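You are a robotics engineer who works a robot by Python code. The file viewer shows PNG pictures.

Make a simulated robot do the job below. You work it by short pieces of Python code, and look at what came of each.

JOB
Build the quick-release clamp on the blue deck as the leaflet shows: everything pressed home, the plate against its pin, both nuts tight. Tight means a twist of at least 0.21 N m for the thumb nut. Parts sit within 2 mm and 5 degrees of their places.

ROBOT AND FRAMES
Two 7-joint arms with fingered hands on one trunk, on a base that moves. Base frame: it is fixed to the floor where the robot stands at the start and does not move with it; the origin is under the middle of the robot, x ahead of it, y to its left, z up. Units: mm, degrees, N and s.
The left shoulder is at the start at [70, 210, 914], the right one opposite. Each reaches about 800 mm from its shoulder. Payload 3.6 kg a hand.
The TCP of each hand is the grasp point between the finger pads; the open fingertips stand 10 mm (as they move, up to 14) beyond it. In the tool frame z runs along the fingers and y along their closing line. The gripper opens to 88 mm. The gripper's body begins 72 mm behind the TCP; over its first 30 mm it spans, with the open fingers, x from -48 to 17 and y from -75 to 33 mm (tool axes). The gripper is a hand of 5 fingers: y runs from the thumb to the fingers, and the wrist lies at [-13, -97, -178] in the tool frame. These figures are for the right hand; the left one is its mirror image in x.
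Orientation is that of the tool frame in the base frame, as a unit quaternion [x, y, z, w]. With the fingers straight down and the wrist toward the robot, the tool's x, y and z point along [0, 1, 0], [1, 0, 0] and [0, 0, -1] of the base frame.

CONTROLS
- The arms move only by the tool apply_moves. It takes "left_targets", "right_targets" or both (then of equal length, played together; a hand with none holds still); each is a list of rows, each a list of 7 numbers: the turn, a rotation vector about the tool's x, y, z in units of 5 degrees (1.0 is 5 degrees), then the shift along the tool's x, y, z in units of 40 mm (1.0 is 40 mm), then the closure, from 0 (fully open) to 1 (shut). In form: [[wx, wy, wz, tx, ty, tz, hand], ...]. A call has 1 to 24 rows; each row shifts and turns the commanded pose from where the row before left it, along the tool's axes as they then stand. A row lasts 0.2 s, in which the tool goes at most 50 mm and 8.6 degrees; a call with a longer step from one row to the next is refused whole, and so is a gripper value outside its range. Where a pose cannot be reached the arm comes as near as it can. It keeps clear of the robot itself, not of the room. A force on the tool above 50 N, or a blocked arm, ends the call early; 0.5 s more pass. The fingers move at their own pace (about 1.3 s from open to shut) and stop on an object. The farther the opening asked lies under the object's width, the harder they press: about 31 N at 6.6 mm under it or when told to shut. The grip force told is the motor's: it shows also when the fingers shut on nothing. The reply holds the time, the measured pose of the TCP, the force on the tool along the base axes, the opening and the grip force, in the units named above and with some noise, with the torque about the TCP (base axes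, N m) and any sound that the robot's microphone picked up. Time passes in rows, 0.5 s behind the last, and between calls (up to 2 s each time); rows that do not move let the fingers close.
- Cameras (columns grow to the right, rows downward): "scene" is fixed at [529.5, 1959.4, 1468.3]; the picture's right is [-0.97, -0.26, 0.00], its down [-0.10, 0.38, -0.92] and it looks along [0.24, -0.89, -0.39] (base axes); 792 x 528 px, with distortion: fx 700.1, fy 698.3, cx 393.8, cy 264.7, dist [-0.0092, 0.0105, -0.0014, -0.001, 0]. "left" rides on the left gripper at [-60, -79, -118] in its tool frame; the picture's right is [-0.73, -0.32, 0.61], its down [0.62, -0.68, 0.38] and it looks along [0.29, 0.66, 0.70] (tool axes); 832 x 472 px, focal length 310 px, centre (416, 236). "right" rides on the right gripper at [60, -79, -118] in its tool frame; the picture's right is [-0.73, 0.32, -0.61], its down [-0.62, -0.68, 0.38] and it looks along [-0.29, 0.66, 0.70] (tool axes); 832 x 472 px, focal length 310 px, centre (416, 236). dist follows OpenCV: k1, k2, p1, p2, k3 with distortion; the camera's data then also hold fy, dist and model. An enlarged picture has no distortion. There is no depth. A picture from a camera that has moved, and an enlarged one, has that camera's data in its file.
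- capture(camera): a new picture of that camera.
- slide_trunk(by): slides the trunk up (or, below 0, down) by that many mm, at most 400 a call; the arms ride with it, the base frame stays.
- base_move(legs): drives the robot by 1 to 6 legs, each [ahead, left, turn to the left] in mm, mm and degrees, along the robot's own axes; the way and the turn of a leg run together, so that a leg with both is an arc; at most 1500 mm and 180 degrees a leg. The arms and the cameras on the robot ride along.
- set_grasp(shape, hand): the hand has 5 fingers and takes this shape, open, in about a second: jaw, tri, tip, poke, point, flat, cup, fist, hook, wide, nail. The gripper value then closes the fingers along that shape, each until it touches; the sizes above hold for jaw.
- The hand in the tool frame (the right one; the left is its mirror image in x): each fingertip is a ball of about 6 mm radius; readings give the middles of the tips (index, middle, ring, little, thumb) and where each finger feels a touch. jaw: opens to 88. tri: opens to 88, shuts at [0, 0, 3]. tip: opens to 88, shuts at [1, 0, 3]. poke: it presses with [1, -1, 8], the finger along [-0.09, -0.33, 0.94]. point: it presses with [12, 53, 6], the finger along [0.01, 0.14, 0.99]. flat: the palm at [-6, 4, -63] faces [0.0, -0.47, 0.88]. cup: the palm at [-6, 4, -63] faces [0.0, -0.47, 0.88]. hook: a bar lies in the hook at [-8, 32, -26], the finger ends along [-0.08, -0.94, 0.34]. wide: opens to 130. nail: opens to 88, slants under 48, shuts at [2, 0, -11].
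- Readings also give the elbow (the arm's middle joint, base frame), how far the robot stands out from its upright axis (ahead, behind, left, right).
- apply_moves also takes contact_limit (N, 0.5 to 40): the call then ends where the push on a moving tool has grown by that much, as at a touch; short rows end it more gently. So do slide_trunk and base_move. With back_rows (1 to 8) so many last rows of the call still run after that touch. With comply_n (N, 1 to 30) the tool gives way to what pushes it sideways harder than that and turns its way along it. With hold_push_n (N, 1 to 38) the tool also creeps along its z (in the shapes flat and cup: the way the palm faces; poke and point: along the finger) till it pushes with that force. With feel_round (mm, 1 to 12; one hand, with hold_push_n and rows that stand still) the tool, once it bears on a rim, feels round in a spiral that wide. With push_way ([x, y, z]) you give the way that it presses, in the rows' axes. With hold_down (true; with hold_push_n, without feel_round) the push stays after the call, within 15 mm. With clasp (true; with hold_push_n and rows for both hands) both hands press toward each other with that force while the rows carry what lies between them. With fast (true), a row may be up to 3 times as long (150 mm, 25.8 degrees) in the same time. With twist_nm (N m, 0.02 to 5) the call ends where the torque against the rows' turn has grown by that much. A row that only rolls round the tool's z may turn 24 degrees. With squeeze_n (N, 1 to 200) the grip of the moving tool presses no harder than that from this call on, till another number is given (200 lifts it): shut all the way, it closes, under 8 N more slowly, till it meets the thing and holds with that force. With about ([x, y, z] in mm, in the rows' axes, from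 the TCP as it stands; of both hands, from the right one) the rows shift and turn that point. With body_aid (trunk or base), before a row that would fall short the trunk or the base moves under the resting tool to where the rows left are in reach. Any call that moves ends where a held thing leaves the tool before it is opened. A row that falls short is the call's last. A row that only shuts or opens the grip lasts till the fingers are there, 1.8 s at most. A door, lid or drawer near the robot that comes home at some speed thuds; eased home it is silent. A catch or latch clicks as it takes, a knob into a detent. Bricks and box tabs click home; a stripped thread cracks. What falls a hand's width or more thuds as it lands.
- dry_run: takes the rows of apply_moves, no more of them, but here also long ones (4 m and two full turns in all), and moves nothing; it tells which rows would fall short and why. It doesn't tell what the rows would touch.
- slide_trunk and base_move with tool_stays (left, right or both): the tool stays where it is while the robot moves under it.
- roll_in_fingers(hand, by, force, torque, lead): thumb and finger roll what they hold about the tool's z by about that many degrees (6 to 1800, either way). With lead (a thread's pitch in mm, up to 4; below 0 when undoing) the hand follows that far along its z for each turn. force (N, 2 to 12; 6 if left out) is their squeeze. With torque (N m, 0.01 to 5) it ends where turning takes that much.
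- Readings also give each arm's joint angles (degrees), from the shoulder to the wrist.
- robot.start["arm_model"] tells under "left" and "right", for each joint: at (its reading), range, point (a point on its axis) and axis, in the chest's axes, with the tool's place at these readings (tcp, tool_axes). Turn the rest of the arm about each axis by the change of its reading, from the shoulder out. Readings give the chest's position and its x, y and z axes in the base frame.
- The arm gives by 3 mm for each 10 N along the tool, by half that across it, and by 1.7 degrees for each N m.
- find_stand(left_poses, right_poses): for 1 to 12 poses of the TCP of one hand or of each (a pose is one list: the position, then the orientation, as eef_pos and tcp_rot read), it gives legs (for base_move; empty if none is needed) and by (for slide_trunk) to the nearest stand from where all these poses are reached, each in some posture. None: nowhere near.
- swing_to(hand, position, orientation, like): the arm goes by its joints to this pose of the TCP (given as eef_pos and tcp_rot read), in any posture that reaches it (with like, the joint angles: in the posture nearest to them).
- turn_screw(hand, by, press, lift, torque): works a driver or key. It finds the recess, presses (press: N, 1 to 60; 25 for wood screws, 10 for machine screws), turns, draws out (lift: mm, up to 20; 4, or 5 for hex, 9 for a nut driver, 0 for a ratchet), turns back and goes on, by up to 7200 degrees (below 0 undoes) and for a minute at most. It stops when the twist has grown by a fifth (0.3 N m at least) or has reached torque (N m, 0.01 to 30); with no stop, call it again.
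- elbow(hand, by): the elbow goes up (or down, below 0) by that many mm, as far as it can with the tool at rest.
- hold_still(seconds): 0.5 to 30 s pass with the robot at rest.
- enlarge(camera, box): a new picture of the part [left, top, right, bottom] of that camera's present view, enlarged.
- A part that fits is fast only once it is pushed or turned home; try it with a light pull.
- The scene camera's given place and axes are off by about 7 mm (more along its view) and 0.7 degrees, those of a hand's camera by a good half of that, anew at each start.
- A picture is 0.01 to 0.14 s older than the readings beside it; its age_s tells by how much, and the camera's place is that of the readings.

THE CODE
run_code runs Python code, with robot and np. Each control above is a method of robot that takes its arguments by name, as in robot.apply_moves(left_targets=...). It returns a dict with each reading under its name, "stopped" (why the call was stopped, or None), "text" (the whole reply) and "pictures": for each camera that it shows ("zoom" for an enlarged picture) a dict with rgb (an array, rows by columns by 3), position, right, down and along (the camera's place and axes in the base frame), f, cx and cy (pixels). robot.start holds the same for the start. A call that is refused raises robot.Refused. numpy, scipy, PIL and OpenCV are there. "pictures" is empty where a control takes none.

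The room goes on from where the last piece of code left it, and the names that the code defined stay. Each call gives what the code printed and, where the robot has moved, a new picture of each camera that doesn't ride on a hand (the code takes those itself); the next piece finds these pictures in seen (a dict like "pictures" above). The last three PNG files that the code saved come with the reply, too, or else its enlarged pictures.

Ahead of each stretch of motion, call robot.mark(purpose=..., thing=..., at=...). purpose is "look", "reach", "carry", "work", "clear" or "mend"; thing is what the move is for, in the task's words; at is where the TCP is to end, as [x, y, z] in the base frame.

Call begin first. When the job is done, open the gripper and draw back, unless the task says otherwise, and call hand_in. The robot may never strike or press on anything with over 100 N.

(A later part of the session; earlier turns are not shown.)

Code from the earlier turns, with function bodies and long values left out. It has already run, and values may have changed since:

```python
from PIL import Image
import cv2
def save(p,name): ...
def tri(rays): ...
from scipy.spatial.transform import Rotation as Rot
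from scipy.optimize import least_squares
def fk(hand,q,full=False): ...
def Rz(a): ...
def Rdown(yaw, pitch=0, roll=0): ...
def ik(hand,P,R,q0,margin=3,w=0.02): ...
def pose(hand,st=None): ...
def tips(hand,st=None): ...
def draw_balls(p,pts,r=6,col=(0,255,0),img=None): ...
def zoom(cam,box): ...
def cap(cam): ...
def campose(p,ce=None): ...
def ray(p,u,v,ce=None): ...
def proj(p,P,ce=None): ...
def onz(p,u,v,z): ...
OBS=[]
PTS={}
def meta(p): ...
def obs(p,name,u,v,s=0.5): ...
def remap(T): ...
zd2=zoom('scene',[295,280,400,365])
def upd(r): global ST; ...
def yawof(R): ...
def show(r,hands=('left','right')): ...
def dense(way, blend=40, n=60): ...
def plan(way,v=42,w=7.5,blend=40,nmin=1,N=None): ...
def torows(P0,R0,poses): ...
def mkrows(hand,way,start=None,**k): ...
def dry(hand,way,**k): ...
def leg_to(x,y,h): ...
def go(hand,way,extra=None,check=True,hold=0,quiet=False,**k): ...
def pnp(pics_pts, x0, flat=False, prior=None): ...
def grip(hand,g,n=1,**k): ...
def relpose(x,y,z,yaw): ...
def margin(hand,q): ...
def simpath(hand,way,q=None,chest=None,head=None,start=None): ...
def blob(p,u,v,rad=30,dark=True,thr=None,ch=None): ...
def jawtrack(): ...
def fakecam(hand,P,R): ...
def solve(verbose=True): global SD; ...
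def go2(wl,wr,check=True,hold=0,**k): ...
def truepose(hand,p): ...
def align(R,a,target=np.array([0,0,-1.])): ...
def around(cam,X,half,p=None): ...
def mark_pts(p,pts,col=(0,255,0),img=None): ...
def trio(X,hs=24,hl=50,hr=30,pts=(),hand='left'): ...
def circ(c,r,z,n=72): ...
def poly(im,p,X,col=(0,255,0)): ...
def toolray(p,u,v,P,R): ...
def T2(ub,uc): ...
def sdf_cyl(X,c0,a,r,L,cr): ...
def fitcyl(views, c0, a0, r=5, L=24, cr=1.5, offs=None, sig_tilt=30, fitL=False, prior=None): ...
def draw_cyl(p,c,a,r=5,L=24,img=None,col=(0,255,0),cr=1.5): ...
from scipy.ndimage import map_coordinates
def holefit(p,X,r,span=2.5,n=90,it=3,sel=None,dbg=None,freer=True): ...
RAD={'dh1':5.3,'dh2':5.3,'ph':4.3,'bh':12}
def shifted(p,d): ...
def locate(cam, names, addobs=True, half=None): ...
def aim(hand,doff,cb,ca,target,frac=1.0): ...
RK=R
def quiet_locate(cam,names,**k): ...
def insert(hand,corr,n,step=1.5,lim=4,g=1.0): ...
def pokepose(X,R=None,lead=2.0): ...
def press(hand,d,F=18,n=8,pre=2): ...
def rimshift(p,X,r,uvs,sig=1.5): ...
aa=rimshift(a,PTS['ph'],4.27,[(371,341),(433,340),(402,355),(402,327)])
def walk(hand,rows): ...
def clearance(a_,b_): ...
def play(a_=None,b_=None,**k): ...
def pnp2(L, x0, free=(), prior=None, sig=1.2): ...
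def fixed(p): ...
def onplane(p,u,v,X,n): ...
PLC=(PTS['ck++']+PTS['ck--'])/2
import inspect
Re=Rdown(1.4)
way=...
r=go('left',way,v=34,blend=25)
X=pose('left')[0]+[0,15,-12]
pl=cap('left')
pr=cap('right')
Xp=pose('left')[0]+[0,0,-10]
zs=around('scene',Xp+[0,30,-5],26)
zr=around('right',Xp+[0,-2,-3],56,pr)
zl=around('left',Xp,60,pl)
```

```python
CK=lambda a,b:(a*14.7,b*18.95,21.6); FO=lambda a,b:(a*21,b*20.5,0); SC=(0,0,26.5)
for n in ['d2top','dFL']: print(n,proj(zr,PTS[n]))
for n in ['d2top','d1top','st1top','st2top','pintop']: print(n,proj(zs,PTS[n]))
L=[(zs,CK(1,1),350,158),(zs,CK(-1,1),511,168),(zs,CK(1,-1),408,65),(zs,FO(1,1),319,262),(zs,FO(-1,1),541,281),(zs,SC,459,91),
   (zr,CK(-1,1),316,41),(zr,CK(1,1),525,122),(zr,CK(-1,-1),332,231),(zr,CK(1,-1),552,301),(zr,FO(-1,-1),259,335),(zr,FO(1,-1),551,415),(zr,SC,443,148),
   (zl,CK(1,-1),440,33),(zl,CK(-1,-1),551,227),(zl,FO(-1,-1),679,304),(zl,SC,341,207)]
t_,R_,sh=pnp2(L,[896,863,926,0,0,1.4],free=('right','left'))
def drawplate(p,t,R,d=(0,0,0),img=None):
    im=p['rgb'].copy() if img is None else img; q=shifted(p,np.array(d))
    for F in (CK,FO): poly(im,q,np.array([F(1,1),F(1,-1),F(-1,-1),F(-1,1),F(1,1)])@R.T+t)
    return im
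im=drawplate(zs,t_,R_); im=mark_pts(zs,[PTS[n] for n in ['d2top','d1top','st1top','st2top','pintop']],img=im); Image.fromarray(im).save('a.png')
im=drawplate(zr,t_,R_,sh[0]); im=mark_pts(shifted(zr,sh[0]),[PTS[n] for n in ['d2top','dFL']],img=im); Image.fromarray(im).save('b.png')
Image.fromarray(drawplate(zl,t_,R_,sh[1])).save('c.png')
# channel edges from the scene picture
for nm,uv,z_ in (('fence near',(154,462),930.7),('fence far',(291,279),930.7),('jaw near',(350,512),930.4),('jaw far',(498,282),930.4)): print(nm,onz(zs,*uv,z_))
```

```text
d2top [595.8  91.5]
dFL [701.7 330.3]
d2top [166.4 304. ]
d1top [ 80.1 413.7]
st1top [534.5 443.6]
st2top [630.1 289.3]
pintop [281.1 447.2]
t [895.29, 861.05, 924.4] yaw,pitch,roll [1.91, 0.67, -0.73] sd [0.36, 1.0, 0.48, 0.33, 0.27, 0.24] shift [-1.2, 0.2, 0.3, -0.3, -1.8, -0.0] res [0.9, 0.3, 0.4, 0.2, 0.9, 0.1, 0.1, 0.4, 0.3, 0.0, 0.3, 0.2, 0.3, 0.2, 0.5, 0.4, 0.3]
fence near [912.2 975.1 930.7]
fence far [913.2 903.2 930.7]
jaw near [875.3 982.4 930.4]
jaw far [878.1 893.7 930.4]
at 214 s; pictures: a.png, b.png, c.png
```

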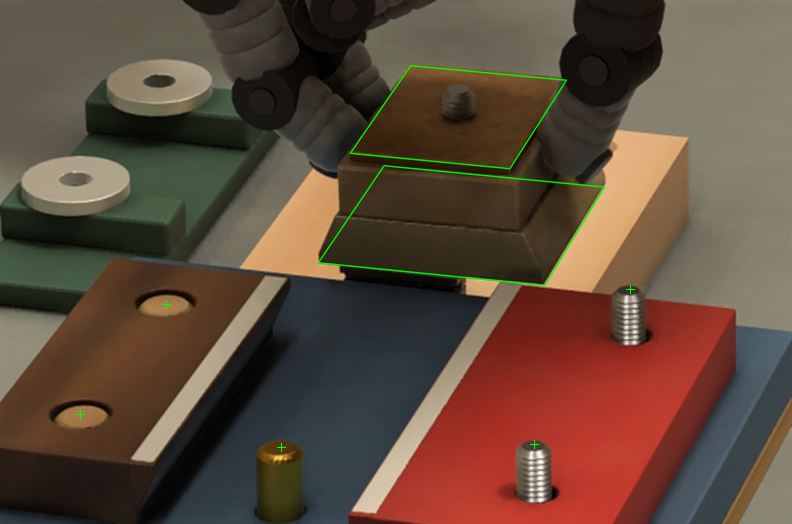

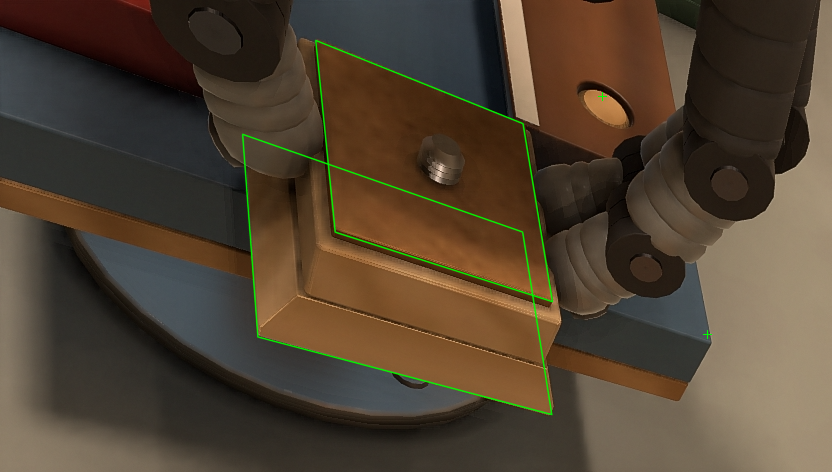

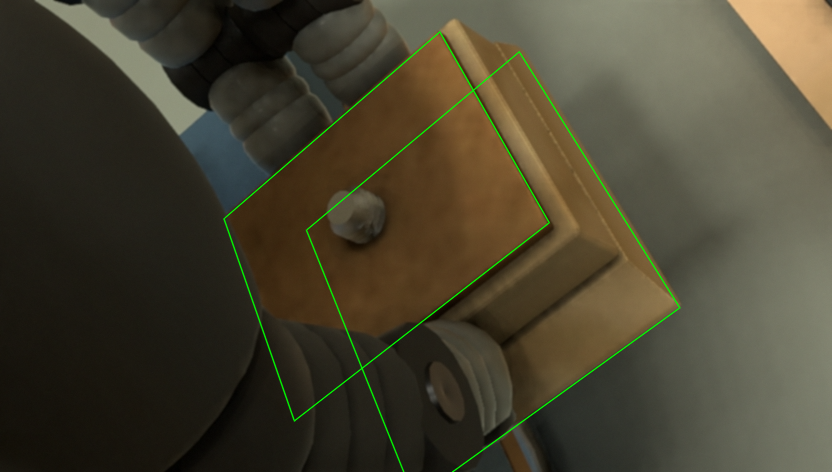

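```python
P,R=pose('left')
tp=np.array([895.0,862.4,925.0])
M=Rot.from_rotvec(Rot.from_matrix(Rz(1.37)@R_.T).as_rotvec()*.8).as_matrix()
tgt=np.array([896.55,868.5,919.3])
Pn=tgt+M@(P-tp); Rn=M@R
print(Pn,yawof(Rn))
r=go('left',[(P+(Pn-P)*[.8,.3,.7],Rn),(Pn,Rn)],v=4,blend=3,contact_limit=3)
pr=cap('right'); pl=cap('left')
zs2=zoom('scene',[0,0,1,1]) if False else around('scene',Xp+[0,30,-5],26); save(zs2,'a.png')
zr2=around('right',Xp+[0,2,-6],56,pr); save(zr2,'b.png')
zl2=around('left',pose('left')[0]+[0,0,-10],60,pl); save(zl2,'c.png')
```

```text
[897.9 868.8 940.5] 0.5368444772014507
t 215.0 stopped: None
  left [898.2 868.3 941.2] yaw 0.49 z [0.001, 0.01, -1.0] F [0.3, 0.6, -1.3] T [0.01, 0.0, 0.01] gap 29.6 gf 5.9 q [104, 2, -118, 101, 59, -69, 110]
    left_touch : [[-8.0, 15.9, 2.3], [6.8, 16.1, 2.8], None, None, [-0.2, -17.0, 1.4]]
    left joints allow a turn about the tool's z of : [60.0, -50.0]
at 215 s; pictures: scene, a.png, b.png, c.png
```

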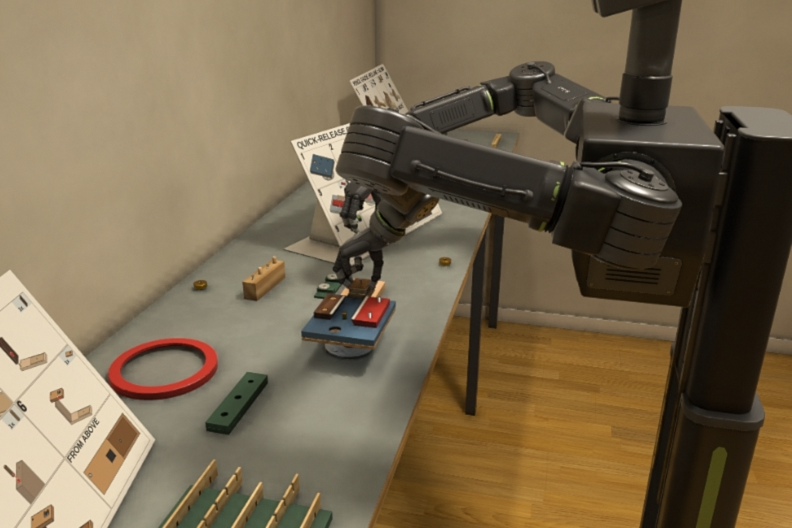

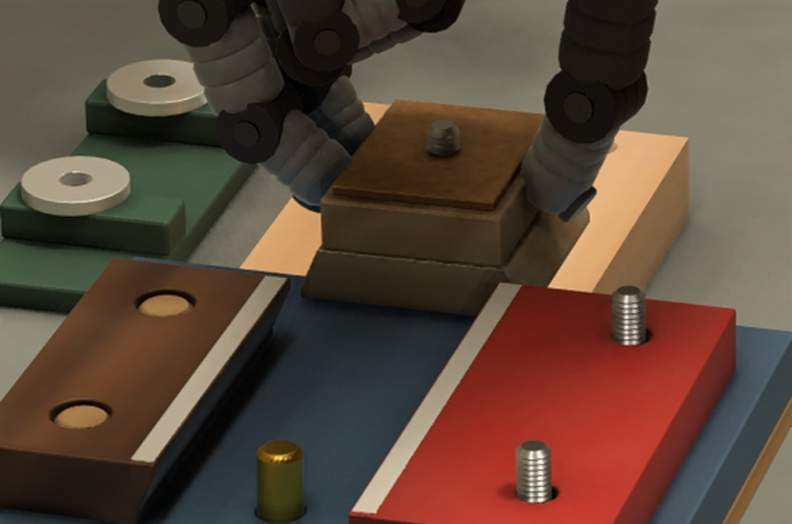

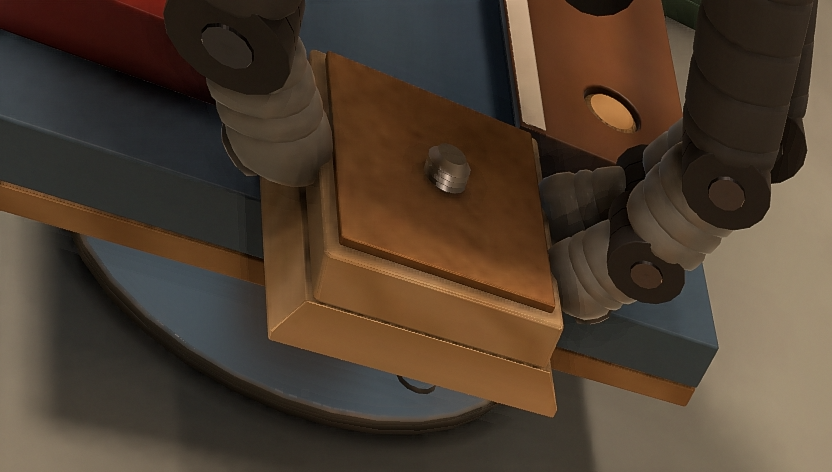

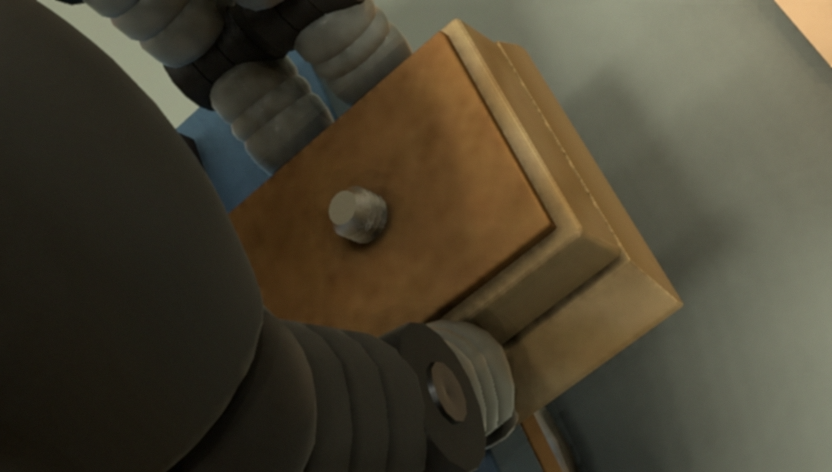

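```python
L=[(zs2,CK(1,1),332,193),(zs2,CK(-1,1),494,204),(zs2,CK(1,-1),394,100),(zs2,FO(1,1),302,296),(zs2,SC,443,126),
   (zr2,CK(-1,1),327,51),(zr2,CK(1,1),530,132),(zr2,CK(-1,-1),342,237),(zr2,CK(1,-1),554,307),(zr2,FO(-1,-1),269,340),(zr2,FO(1,-1),555,417),(zr2,SC,449,157),
   (zl2,CK(1,-1),441,33),(zl2,CK(-1,-1),554,227),(zl2,FO(-1,-1),682,304),(zl2,SC,342,207)]
# tie right camera with deck corner and fence hole
h=holefit(zr2,PTS['d2top']*[1,1,0]+[0,0,930.7],5.3); print(h)
def f(x):
    R=Rot.from_rotvec(np.radians(x[3:6])).as_matrix(); out=[]
    for p,m,u,v in L:
        o,d=ray(p,u,v); o=o+{'scene':0,'right':x[6:9],'left':x[9:12]}[p['cam']]
        out+=list(np.cross(R@np.array(m,float)+x[:3]-o,d)/.25)
    for X,uv in ((PTS['dFL'],(718,348)),(np.array([931.1,917.95,930.7]),proj(zr2,h[0]))):
        o,d=ray(zr2,*uv); out+=list(np.cross(X-o-x[6:9],d)/.25)
    return np.r_[out,x[6:]/1.5]
s=least_squares(f,np.r_[896,868,919,0,0,1.4,np.zeros(6)],loss='soft_l1'); print(s.x.round(2).tolist(),s.cost)
t_=s.x[:3]; R_=Rot.from_rotvec(np.radians(s.x[3:6])).as_matrix()
q=shifted(zr2,s.x[6:9])
print('fence tip edge from right cam',onz(q,524,123,930.7),onz(q,505,2,930.7))
print(zs2['f'],onz(zs2,286,279,930.7),onz(zs2,291,279,930.7))
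zz=zoom('scene',[330,280,390,320]); save(zz,'a.png')
```

```text
(array([932.5, 915.5, 930.7]), np.float64(5.1682270525945135), 0.7555555555555555, 90)
[896.21, 867.71, 920.17, -0.47, 0.51, 1.55, -1.69, 1.93, 0.4, -0.72, -0.11, 0.25] 12.824969745763482
fence tip edge from right cam [914.1 903.7 930.7] [913.  934.2 930.7]
7034.5 [914.  903.4 930.7] [913.2 903.2 930.7]
at 215 s; pictures: a.png
```

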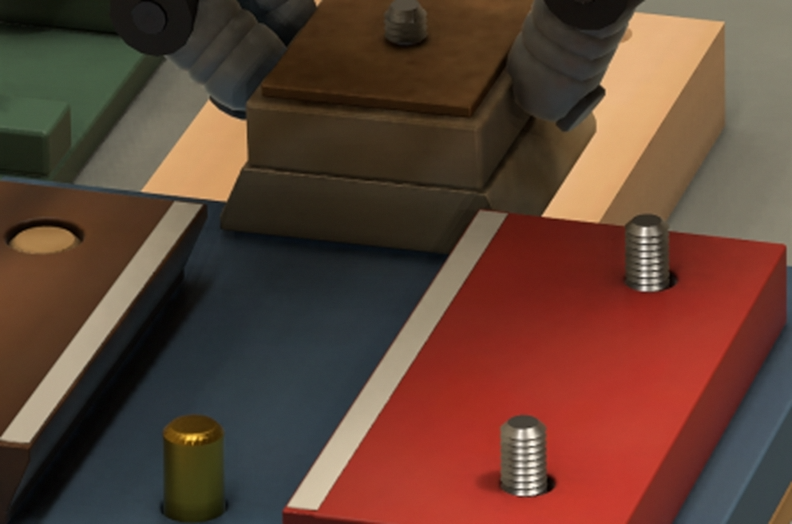

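```python
P,R=pose('left')
u=np.array([-np.sin(np.radians(1.37)),np.cos(np.radians(1.37)),0])
robot.mark(purpose='work',thing='slide the plate in against its pin',at=(P+u*72+[0.3,0,-1.2]).round(1).tolist())
steps=[np.array([0.3,0,-1.1])+u*1.5]+[u*s for s in [2.5,3,3,3,3,4,5,5,5,5,5,5,5,4,3,3,2,2,1.5,1.5,1,1]]
print(len(steps),sum(s@u for s in steps))
rows=[[0,0,0,*(R.T@s/40),1.0] for s in steps]
print(robot.dry_run(left_targets=rows)['text'][:200])
r=play(rows,None,contact_limit=3.5)
print(pose('left')[0]-P)
zz=zoom('scene',[330,280,390,320]) ; save(around('scene',[895,935,930],26),'a.png')
pr=cap('right'); pl=cap('left'); save(around('right',[895,920,930],45,pr),'b.png'); save(around('left',[895,945,930],100,pl),'c.png')
```

```text
23 73.99282738029456
every row is in reach
left fingertips at the last pose, as now bent (base frame): [[916.0, 936.0, 937.0], [916.0, 950.0, 937.0], [891.0, 963.0, 995.0], [891.0, 973.0, 999.0], [874.0, 942.0, 938.0]]
t 217.5 stopped: stopped in row 10 (left hand): the force on the tool changed by as much as was asked; the commanded pose now lies on the row's line, as far along as the tool got
  left [897.  893.4 939.5] yaw 0.32 z [0.001, 0.01, -1.0] F [-0.1, -0.9, 0.3] T [-0.01, 0.02, -0.05] gap 29.8 gf 5.7 q [104, 6, -119, 105, 57, -68, 110]
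    left_touch : [[-7.9, 16.9, 2.7], [6.6, 15.6, 4.0], None, None, [-1.5, -18.4, 3.1]]
    left joints allow a turn about the tool's z of : [60.0, -60.0]
    heard : pop
    stopped in row 10 (left hand) : the force on the tool changed by as much as was asked; the commanded pose now lies on the row's line, as far along as the tool got
[-1.2 25.1 -1.7]
at 218 s; pictures: scene, a.png, b.png, c.png
```

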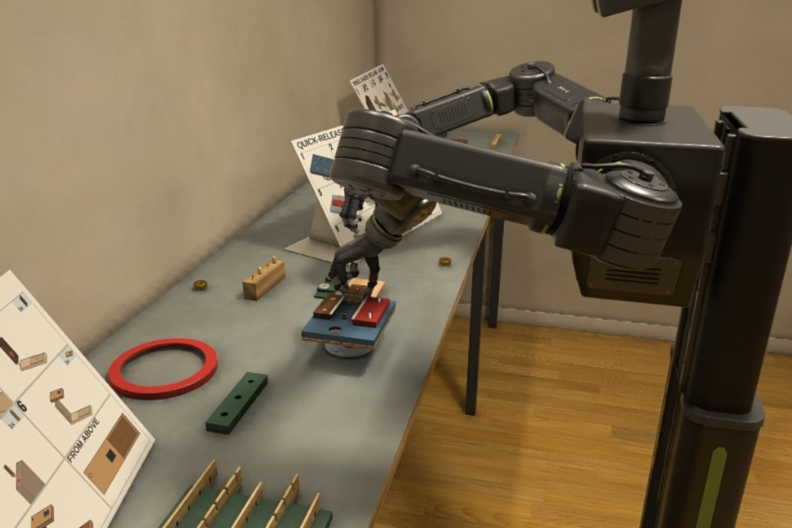

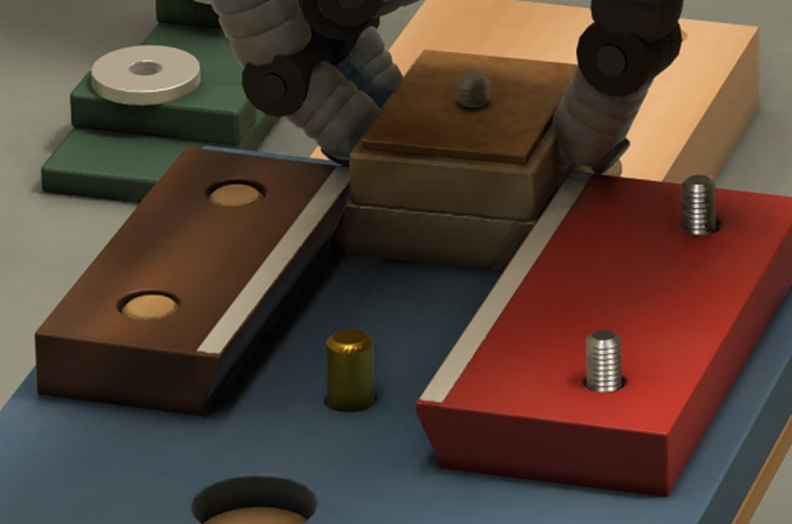

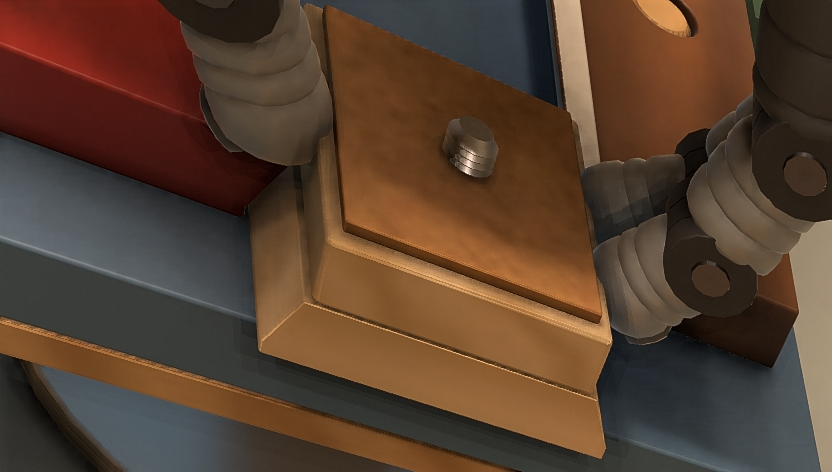

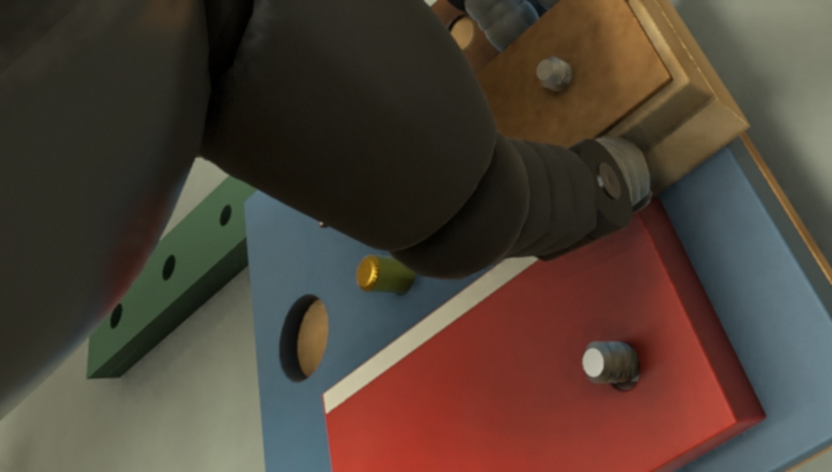

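```python
print(r['text'])
zs3=around('scene',Xp+[0,30,-5],26)
a=zs2['rgb'].astype(float); b=zs3['rgb'].astype(float)
Image.fromarray(np.clip(128+(b-a)*2,0,255).astype(np.uint8)).save('a.png')
save(around('scene',[925,940,926],15),'b.png')
zr3=around('right',[925,903,928],25,pr); save(zr3,'c.png')
print(r['left_fingertips'], tips('left'))
```

```text
time_s: 217.5
left_eef_pos: [897.0, 893.4, 939.5]
left_tcp_rot: [0.705, 0.709, 0.004, -0.003]
left_force: [-0.1, -0.9, 0.3]
left_torque: [-0.01, 0.02, -0.05]
left_finger_gap: 29.8
left_grasp_force: 5.7
left_shape: tri
left_fingertips: [[-8.2, 19.8, 2.7], [6.1, 19.5, 3.4], [21.4, -3.8, -55.3], [31.4, -4.1, -59.1], [-1.1, -22.2, 2.0]]
left_touch: [[-7.9, 16.9, 2.7], [6.6, 15.6, 4.0], -, -, [-1.5, -18.4, 3.1]]
left_joint angles: [103.9, 6.3, -118.9, 105.1, 56.9, -68.5, 109.9]
left_elbow: [773.3, 1161.5, 1258.3]
right_eef_pos: [947.1, 688.6, 980.7]
right_tcp_rot: [0.342, 0.94, 0.003, -0.002]
right_force: [-0.5, 0.6, 0.4]
right_torque: [-0.04, 0.0, -0.02]
right_finger_gap: 36.5
right_grasp_force: 0.1
right_shape: tri
right_fingertips: [[7.1, 23.8, 2.5], [-5.8, 24.8, 3.2], [-20.9, -5.9, -46.8], [-31.5, -7.6, -52.3], [-0.1, -24.0, 1.3]]
right_joint angles: [108.6, 64.1, -120.6, 101.5, 108.6, -39.3, -21.3]
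right_elbow: [643.6, 461.7, 1235.5]
left joints allow a turn about the tool's z of: [60.0, -60.0]
trunk travel left (down, up): [-735.0, 205.0]
robot x, y, heading: [408.7, 929.8, 1.8]
stands out: [582.0, 267.0, 284.0, 550.0]
chest position: [412.5, 929.6, 1198.4]
chest axes: [[0.9995, 0.0304, -0.003], [-0.0304, 0.9995, 0.0012], [0.003, -0.0011, 1.0]]
heard: pop
stopped in row 10 (left hand): the force on the tool changed by as much as was asked; the commanded pose now lies on the row's line, as far along as the tool got
[[-8.2, 19.8, 2.7], [6.1, 19.5, 3.4], [21.4, -3.8, -55.3], [31.4, -4.1, -59.1], [-1.1, -22.2, 2.0]] [[916.8 885.3 936.7]
 [916.5 899.6 936.2]
 [893.  914.2 995. ]
 [892.6 924.2 998.9]
 [874.8 892.2 937.5]]
at 218 s; pictures: a.png, b.png, c.png
```

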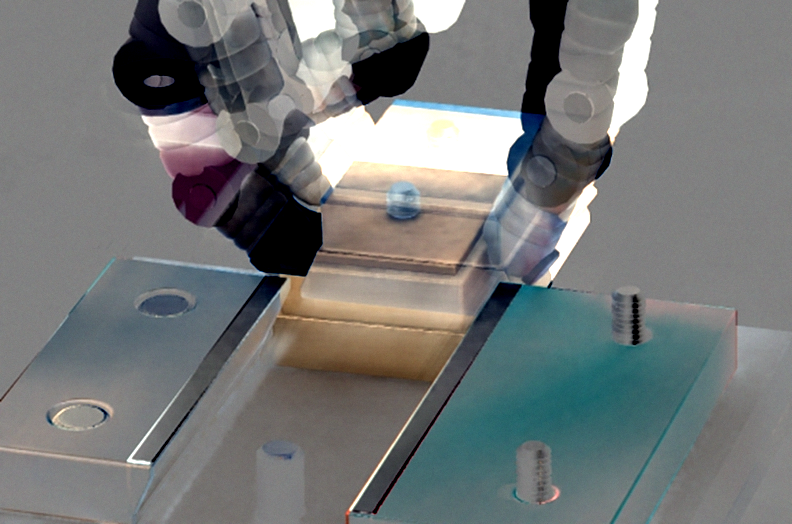

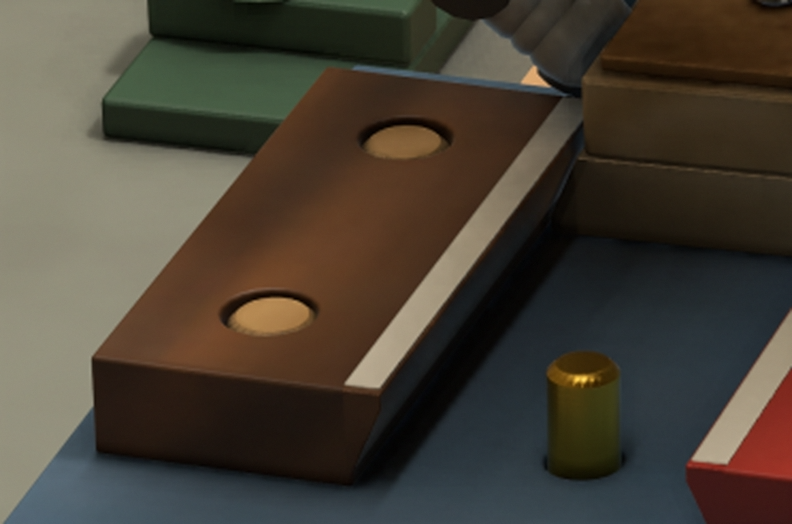

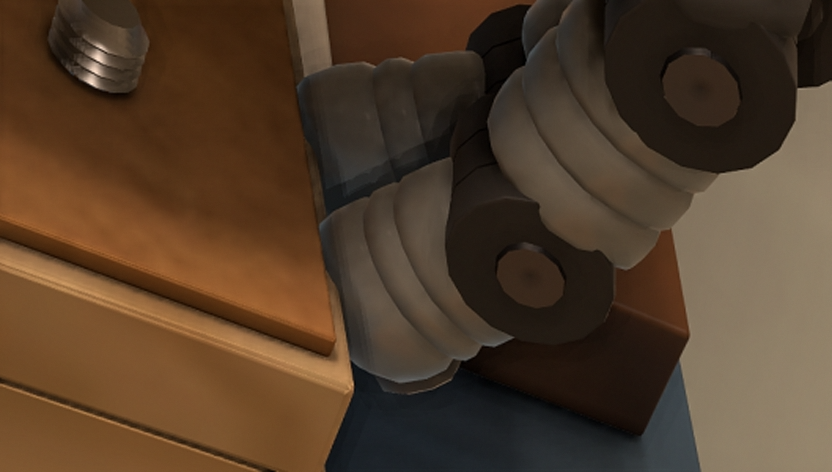

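```python
def reg(pa,pb,box):
    x0,y0,x1,y1=box
    A=cv2.cvtColor(pa['rgb'],cv2.COLOR_RGB2GRAY).astype(np.float32); B=cv2.cvtColor(pb['rgb'],cv2.COLOR_RGB2GRAY).astype(np.float32)
    A=cv2.GaussianBlur(A,(0,0),1.0); B=cv2.GaussianBlur(B,(0,0),1.0)
    yy,xx=np.mgrid[y0:y1,x0:x1]; a=A[y0:y1,x0:x1].ravel()
    def f(x):
        b=map_coordinates(B,[yy.ravel()+x[1],xx.ravel()+x[0]],order=1,mode='nearest'); return b*x[2]+x[3]-a
    s=least_squares(f,[0.1,0.1,1,0],diff_step=None,x_scale=[1,1,.1,10],loss='soft_l1',f_scale=3); return s.x[:2]
mmpp=np.linalg.norm(PTS['d2top']-zs2['position'])/zs2['f']; print('mm/px',mmpp)
for nm,box in {'fence stripe near':(120,440,170,475),'fence far corner':(100,250,135,275),'hole1 rim':(42,392,120,412),'dowel1':(55,412,108,432),'hole2 rim':(130,283,200,300),'dowel2':(140,302,192,320),'pin':(250,432,312,470),'stud1':(510,435,558,480),'stud2':(605,280,652,308),'jaw near':(342,495,395,522),'jaw far':(715,300,745,335),'washer':(20,150,135,220)}.items():
    print(nm,(reg(zs2,zs3,box)*mmpp).round(2).tolist())
def side(*ps,box=None,k=3):
    x0,y0,x1,y1=box
    return np.hstack([cv2.resize(p['rgb'][y0:y1,x0:x1],None,fx=k,fy=k,interpolation=cv2.INTER_CUBIC) for p in ps])
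Image.fromarray(side(zs2,zs3,box=(0,380,200,524),k=3)).save('a.png')
Image.fromarray(side(zs2,zs3,box=(90,240,330,350),k=3)).save('b.png')
```

```text
mm/px 0.1761254413149504
fence stripe near [-0.4, 0.03]
fence far corner [0.03, -0.09]
hole1 rim [-0.27, 0.03]
dowel1 [-0.31, 0.1]
hole2 rim [0.01, 0.05]
dowel2 [0.0, 0.06]
pin [-0.04, 0.04]
stud1 [-0.0, 0.01]
stud2 [0.02, 0.02]
jaw near [-0.5, -0.05]
jaw far [0.02, 0.02]
washer [0.01, 0.0]
at 218 s; pictures: a.png, b.png
```

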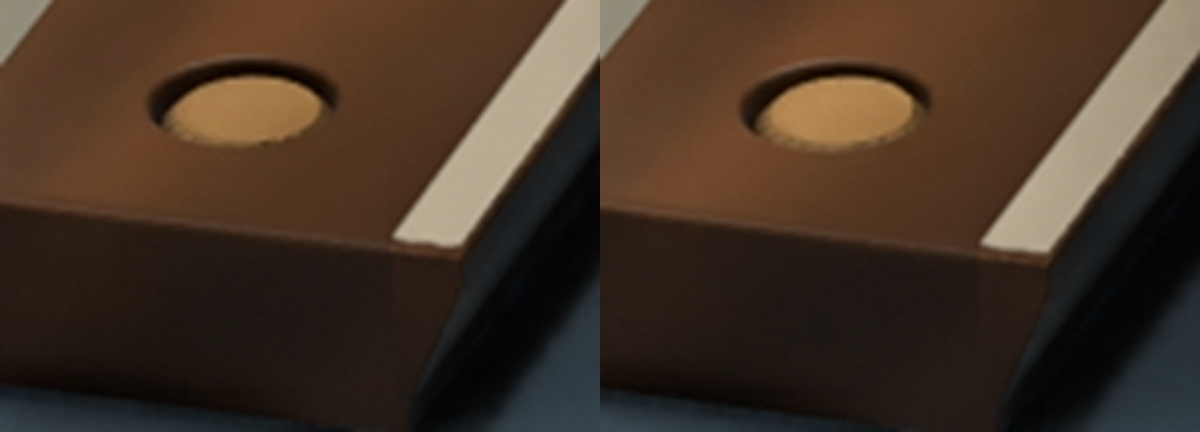

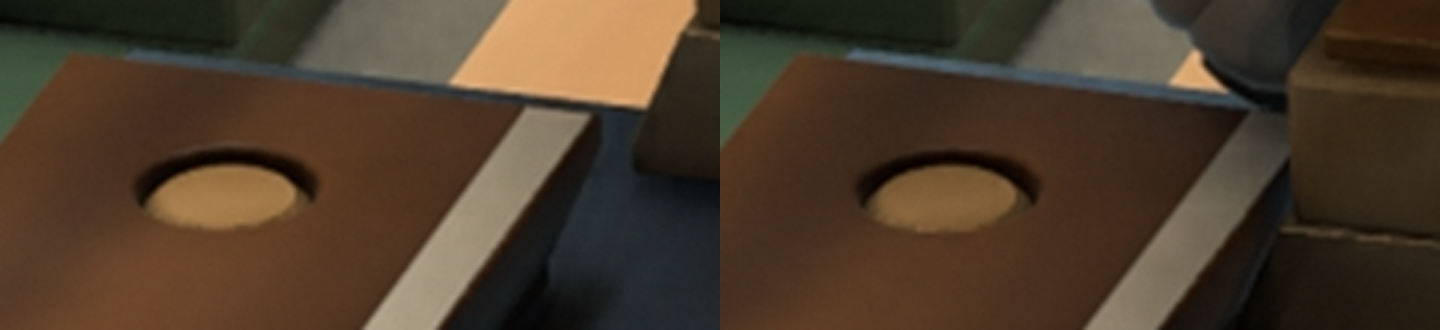

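```python
def enh(p,box,k=8,gain=None):
    x0,y0,x1,y1=box; a=p['rgb'][y0:y1,x0:x1].astype(np.float32); a=cv2.resize(a,None,fx=k,fy=k,interpolation=cv2.INTER_CUBIC)
    g=np.percentile(a,98); a=np.clip(a/g,0,1)**0.7*255
    a=a.astype(np.uint8).copy()
    for x in range(0,a.shape[1],80): cv2.line(a,(x,0),(x,a.shape[0]),(0,255,255),1)
    return a
Image.fromarray(np.vstack([enh(p,(35,392,130,436)) for p in (zs,zs2,zs3)])).save('a.png')
Image.fromarray(np.vstack([enh(p,(120,282,215,326)) for p in (zs,zs2,zs3)])).save('b.png')
zr4=around('right',Xp+[0,2,-6],56,pr)
Image.fromarray(np.vstack([enh(p,(490,40,720,180),k=4) for p in (zr2,zr4)])).save('c.png')
```

```text
at 218 s; pictures: a.png, b.png, c.png
```

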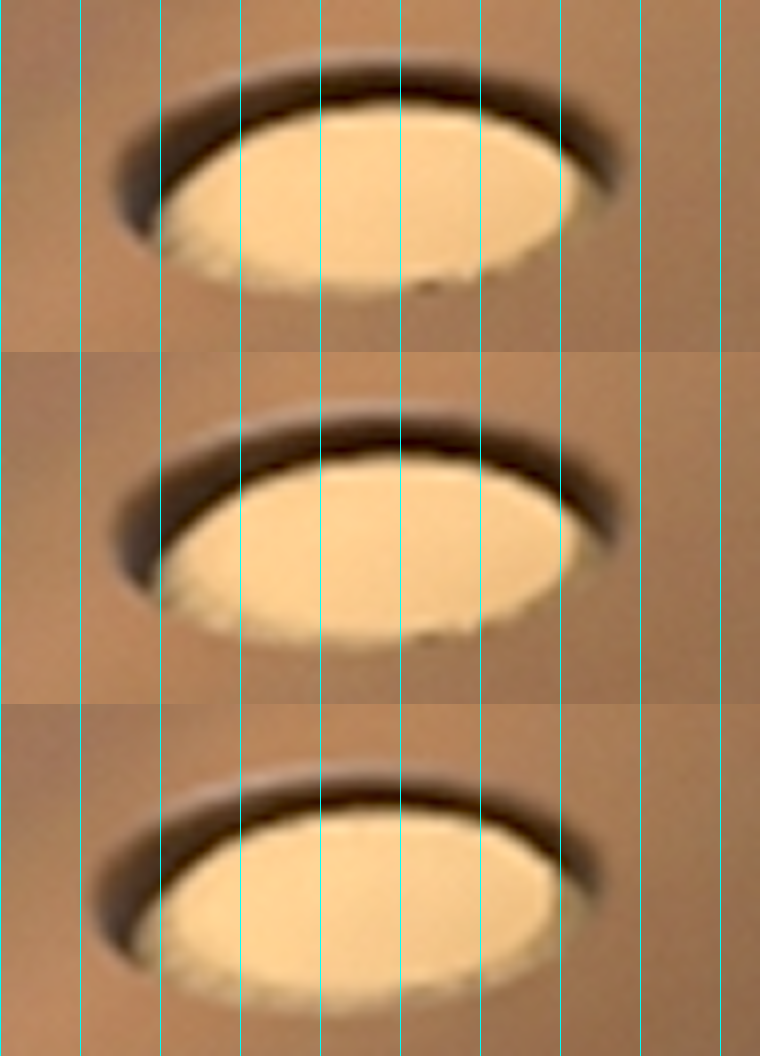

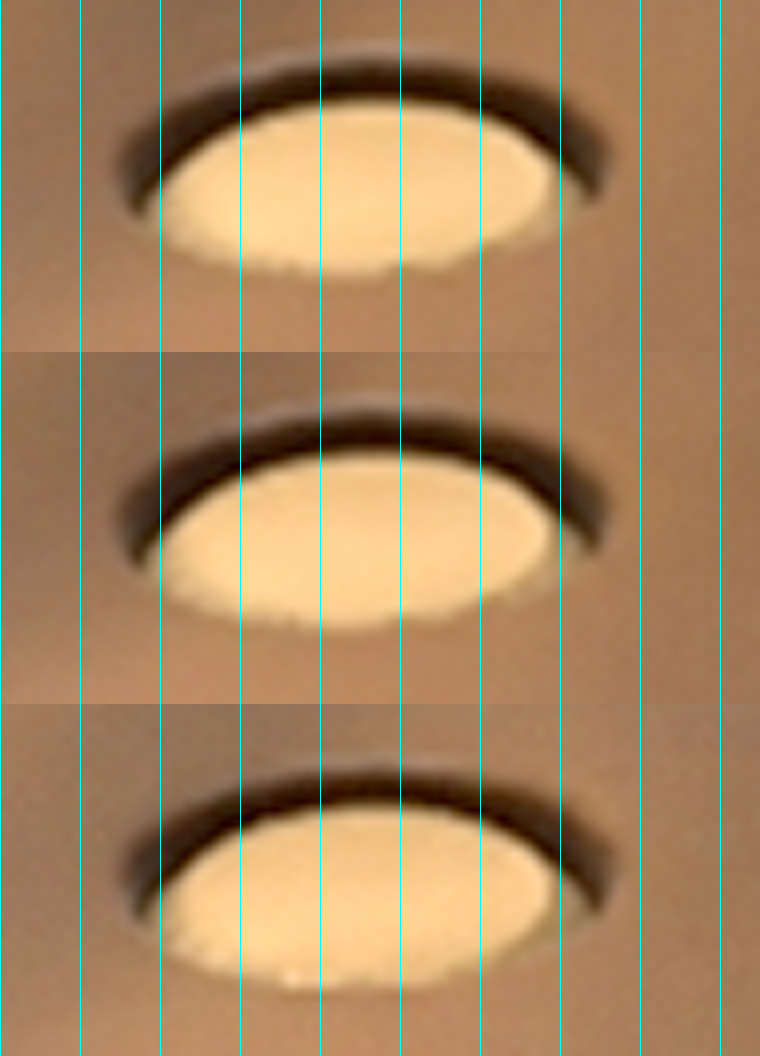

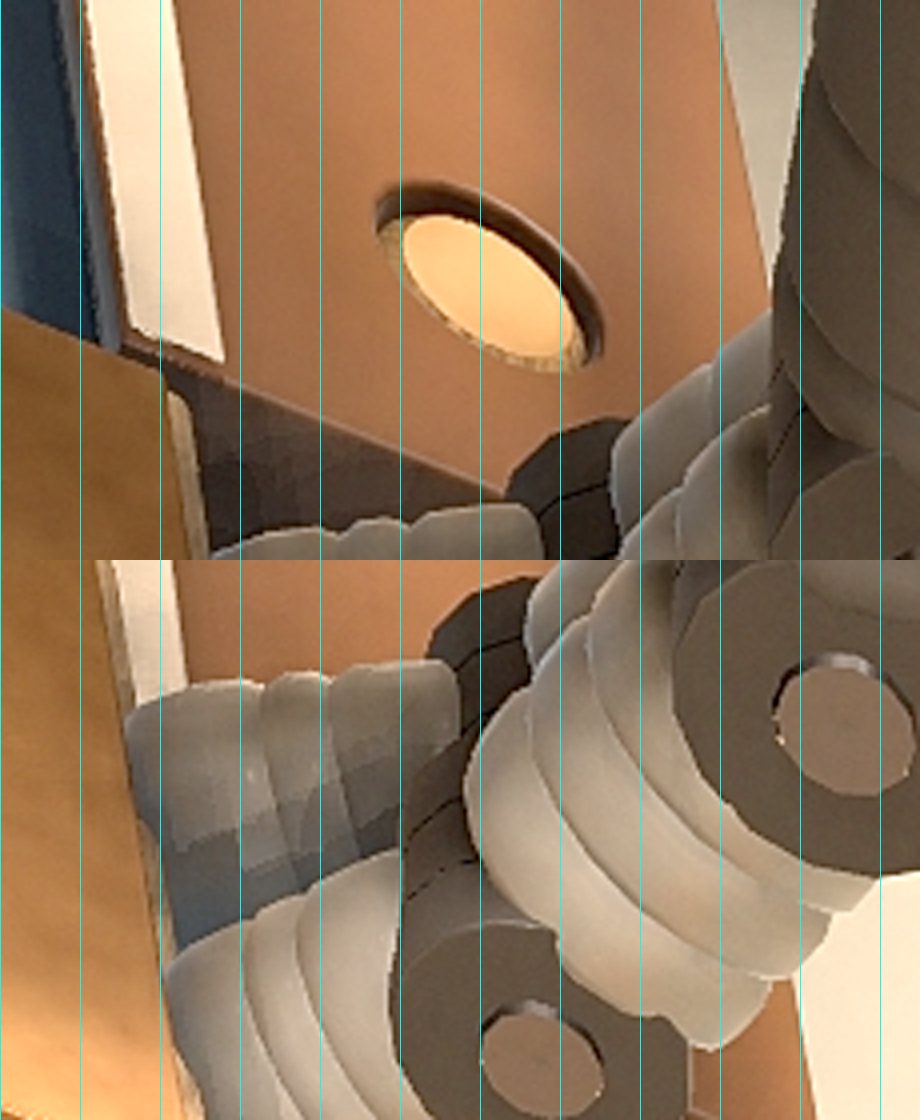

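```python
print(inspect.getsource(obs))
pics={}
for k,v in list(globals().items()):
    if isinstance(v,dict) and 'rgb' in v and v.get('cam')=='scene': pics[k]=v
for k,v in pics.items():
    u=proj(v,PTS['d1top']); 
    if 0<u[0]<792 and 0<u[1]<528: print(k,round(v['f']),u.round(1))
for i,o in enumerate(OBS):
    if o[1] in ('d1top','d2top'): print(i,o[0]['cam'],o[1],round(o[0]['f']),o[2:],proj(o[0],PTS[o[1]]).round(1),'rgb' in o[0])
print(RK,yawof(RK))
```

```text
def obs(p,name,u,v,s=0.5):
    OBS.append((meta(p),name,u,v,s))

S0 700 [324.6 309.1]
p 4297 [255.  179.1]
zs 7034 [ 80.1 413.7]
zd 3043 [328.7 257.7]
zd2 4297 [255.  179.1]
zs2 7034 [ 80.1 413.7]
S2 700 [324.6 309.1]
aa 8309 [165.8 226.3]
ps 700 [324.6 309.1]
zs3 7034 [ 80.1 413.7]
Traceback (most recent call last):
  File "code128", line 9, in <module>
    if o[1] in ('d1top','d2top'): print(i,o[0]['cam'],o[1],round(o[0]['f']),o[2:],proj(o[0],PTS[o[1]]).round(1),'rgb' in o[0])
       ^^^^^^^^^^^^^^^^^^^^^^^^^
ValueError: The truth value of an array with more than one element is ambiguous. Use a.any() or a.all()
at 218 s; pictures: none, as the robot has not moved
```

```python
for i,o in enumerate(OBS):
    if isinstance(o[1],str) and o[1] in ('d1top','d2top'): print(i,o[0]['cam'],o[1],round(o[0]['f']),o[2:],proj(o[0],PTS[o[1]]).round(1))
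print(RK,yawof(RK))
save(aa,'a.png'); save(zd2,'b.png')
zn=around('scene',[925,940,926],22); save(zn,'c.png'); print(zn['f'],aa['f'],aa['cx'],aa['cy'])
```

```text
160 left d1top 972 (71.5, 428, 0.25) [ 66.2 432.3]
161 left d2top 972 (59, 307, 0.25) [ 53.6 311.2]
162 right d1top 562 (431.5, 16, 0.25) [431.5  16. ]
[[-0.3  0.9  0.3]
 [ 1.   0.2  0.2]
 [ 0.1  0.3 -0.9]] 14.464782078057276
8293.5 8308.8 986.9 -301.2
at 218 s; pictures: a.png, b.png, c.png
```

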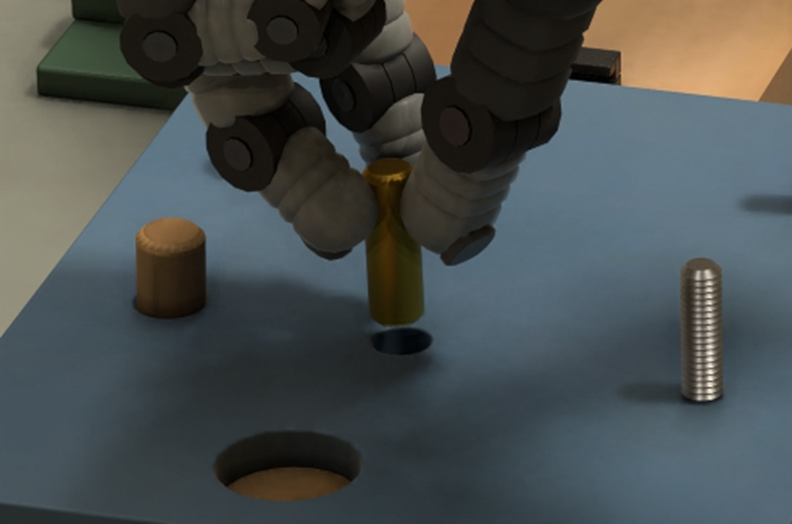

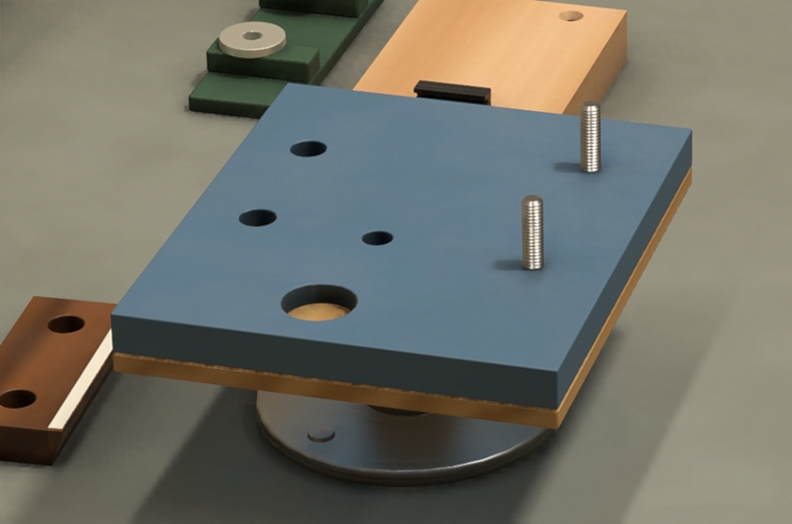

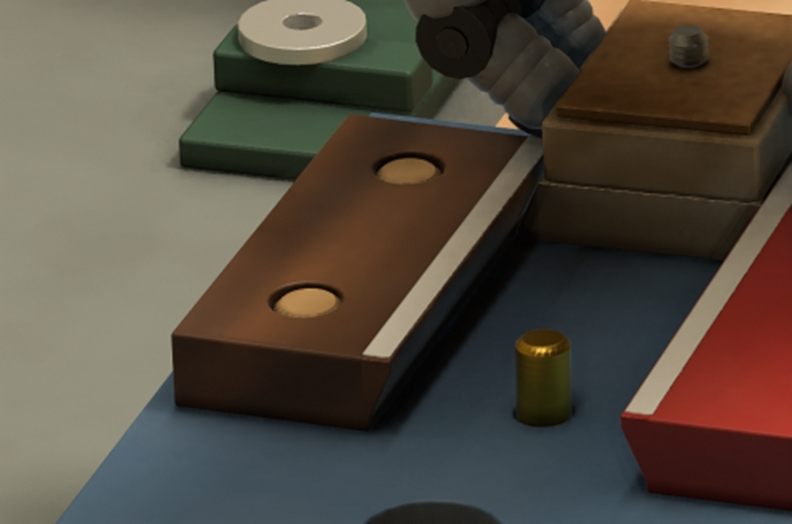

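```python
def warp(p,ref,X,half=8.,n=640,hh=280):
    o=np.array(ref['position']); d=X-o; e1=np.array(ref['right']); e2=np.array(ref['down'])
    xs=np.linspace(-half,half,n); ys=np.linspace(-half*hh/n,half*hh/n,hh)
    W=X+xs[None,:,None]*e1+ys[:,None,None]*e2; uv=proj(p,W).astype(np.float32)
    a=cv2.remap(p['rgb'],uv[...,0],uv[...,1],cv2.INTER_CUBIC).astype(np.float32)
    a=(np.clip(a/np.percentile(a,99.5),0,1)**1.2*255).astype(np.uint8).copy()
    for x in range(0,n,40): cv2.line(a,(x,0),(x,hh),(0,255,255),1)
    return a
Image.fromarray(np.vstack([warp(p,zs3,PTS['d1top']+[-.4,0,-.6]) for p in (aa,zs2,zs3,zn)])).save('a.png')
print(reg.__name__, proj(aa,PTS['st1top']),proj(aa,PTS['bh']))
Image.fromarray(np.vstack([warp(p,zs3,PTS['st1top']) for p in (aa,zs2,zs3)])).save('b.png')
```

```text
reg [702.5 261.6] [289.1 463.1]
at 218 s; pictures: a.png, b.png
```

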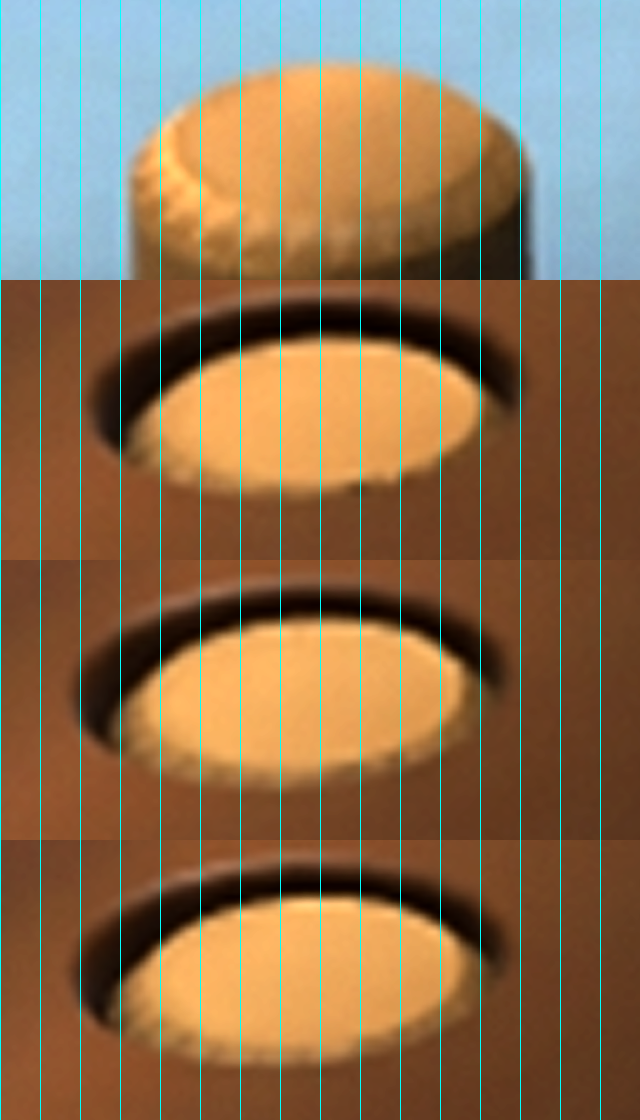

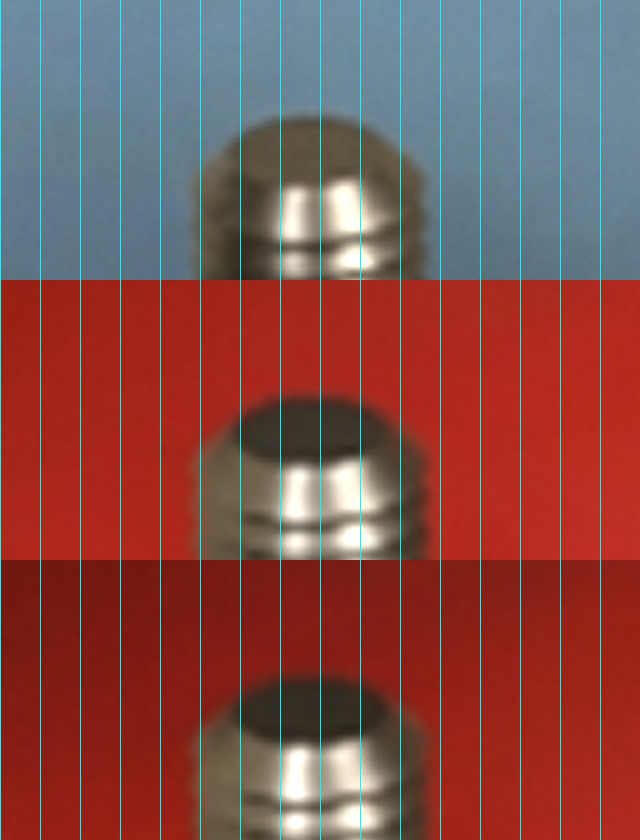

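```python
def top(p,z,x0,x1,y0,y1,k=12,grid=5):
    xs=np.arange(x0,x1,1/k); ys=np.arange(y1,y0,-1/k)
    W=np.stack([*np.meshgrid(xs,ys),np.full((len(ys),len(xs)),z)],-1); uv=proj(p,W).astype(np.float32)
    a=cv2.remap(p['rgb'],uv[...,0],uv[...,1],cv2.INTER_CUBIC).copy()
    a=(np.clip(a/np.percentile(a,99),0,1)**.8*255).astype(np.uint8)
    if grid:
        for x in np.arange(np.ceil(x0/grid)*grid,x1,grid): cv2.line(a,(int((x-x0)*k),0),(int((x-x0)*k),a.shape[0]),(0,255,255),1)
        for y in np.arange(np.ceil(y0/grid)*grid,y1,grid): cv2.line(a,(0,int((y1-y)*k)),(a.shape[1],int((y1-y)*k)),(0,255,255),1)
    return a
zr5=around('right',[930,905,925],45); save(zr5,'b.png')
print(zr2['position'],zr5['position'],zr2['along'],zr5['along'])
Image.fromarray(np.vstack([np.hstack([top(p,930.7,910,955,895,930) for p in (zr2,zr5)]),np.hstack([top(p,918.7,915,960,870,895) for p in (zr2,zr5)])])).save('a.png')
```

```text
[ 849.9  664.1 1099. ] [ 849.9  664.5 1099.1] [ 0.6  0.3 -0.7] [ 0.6  0.3 -0.7]
at 218 s; pictures: b.png, a.png
```

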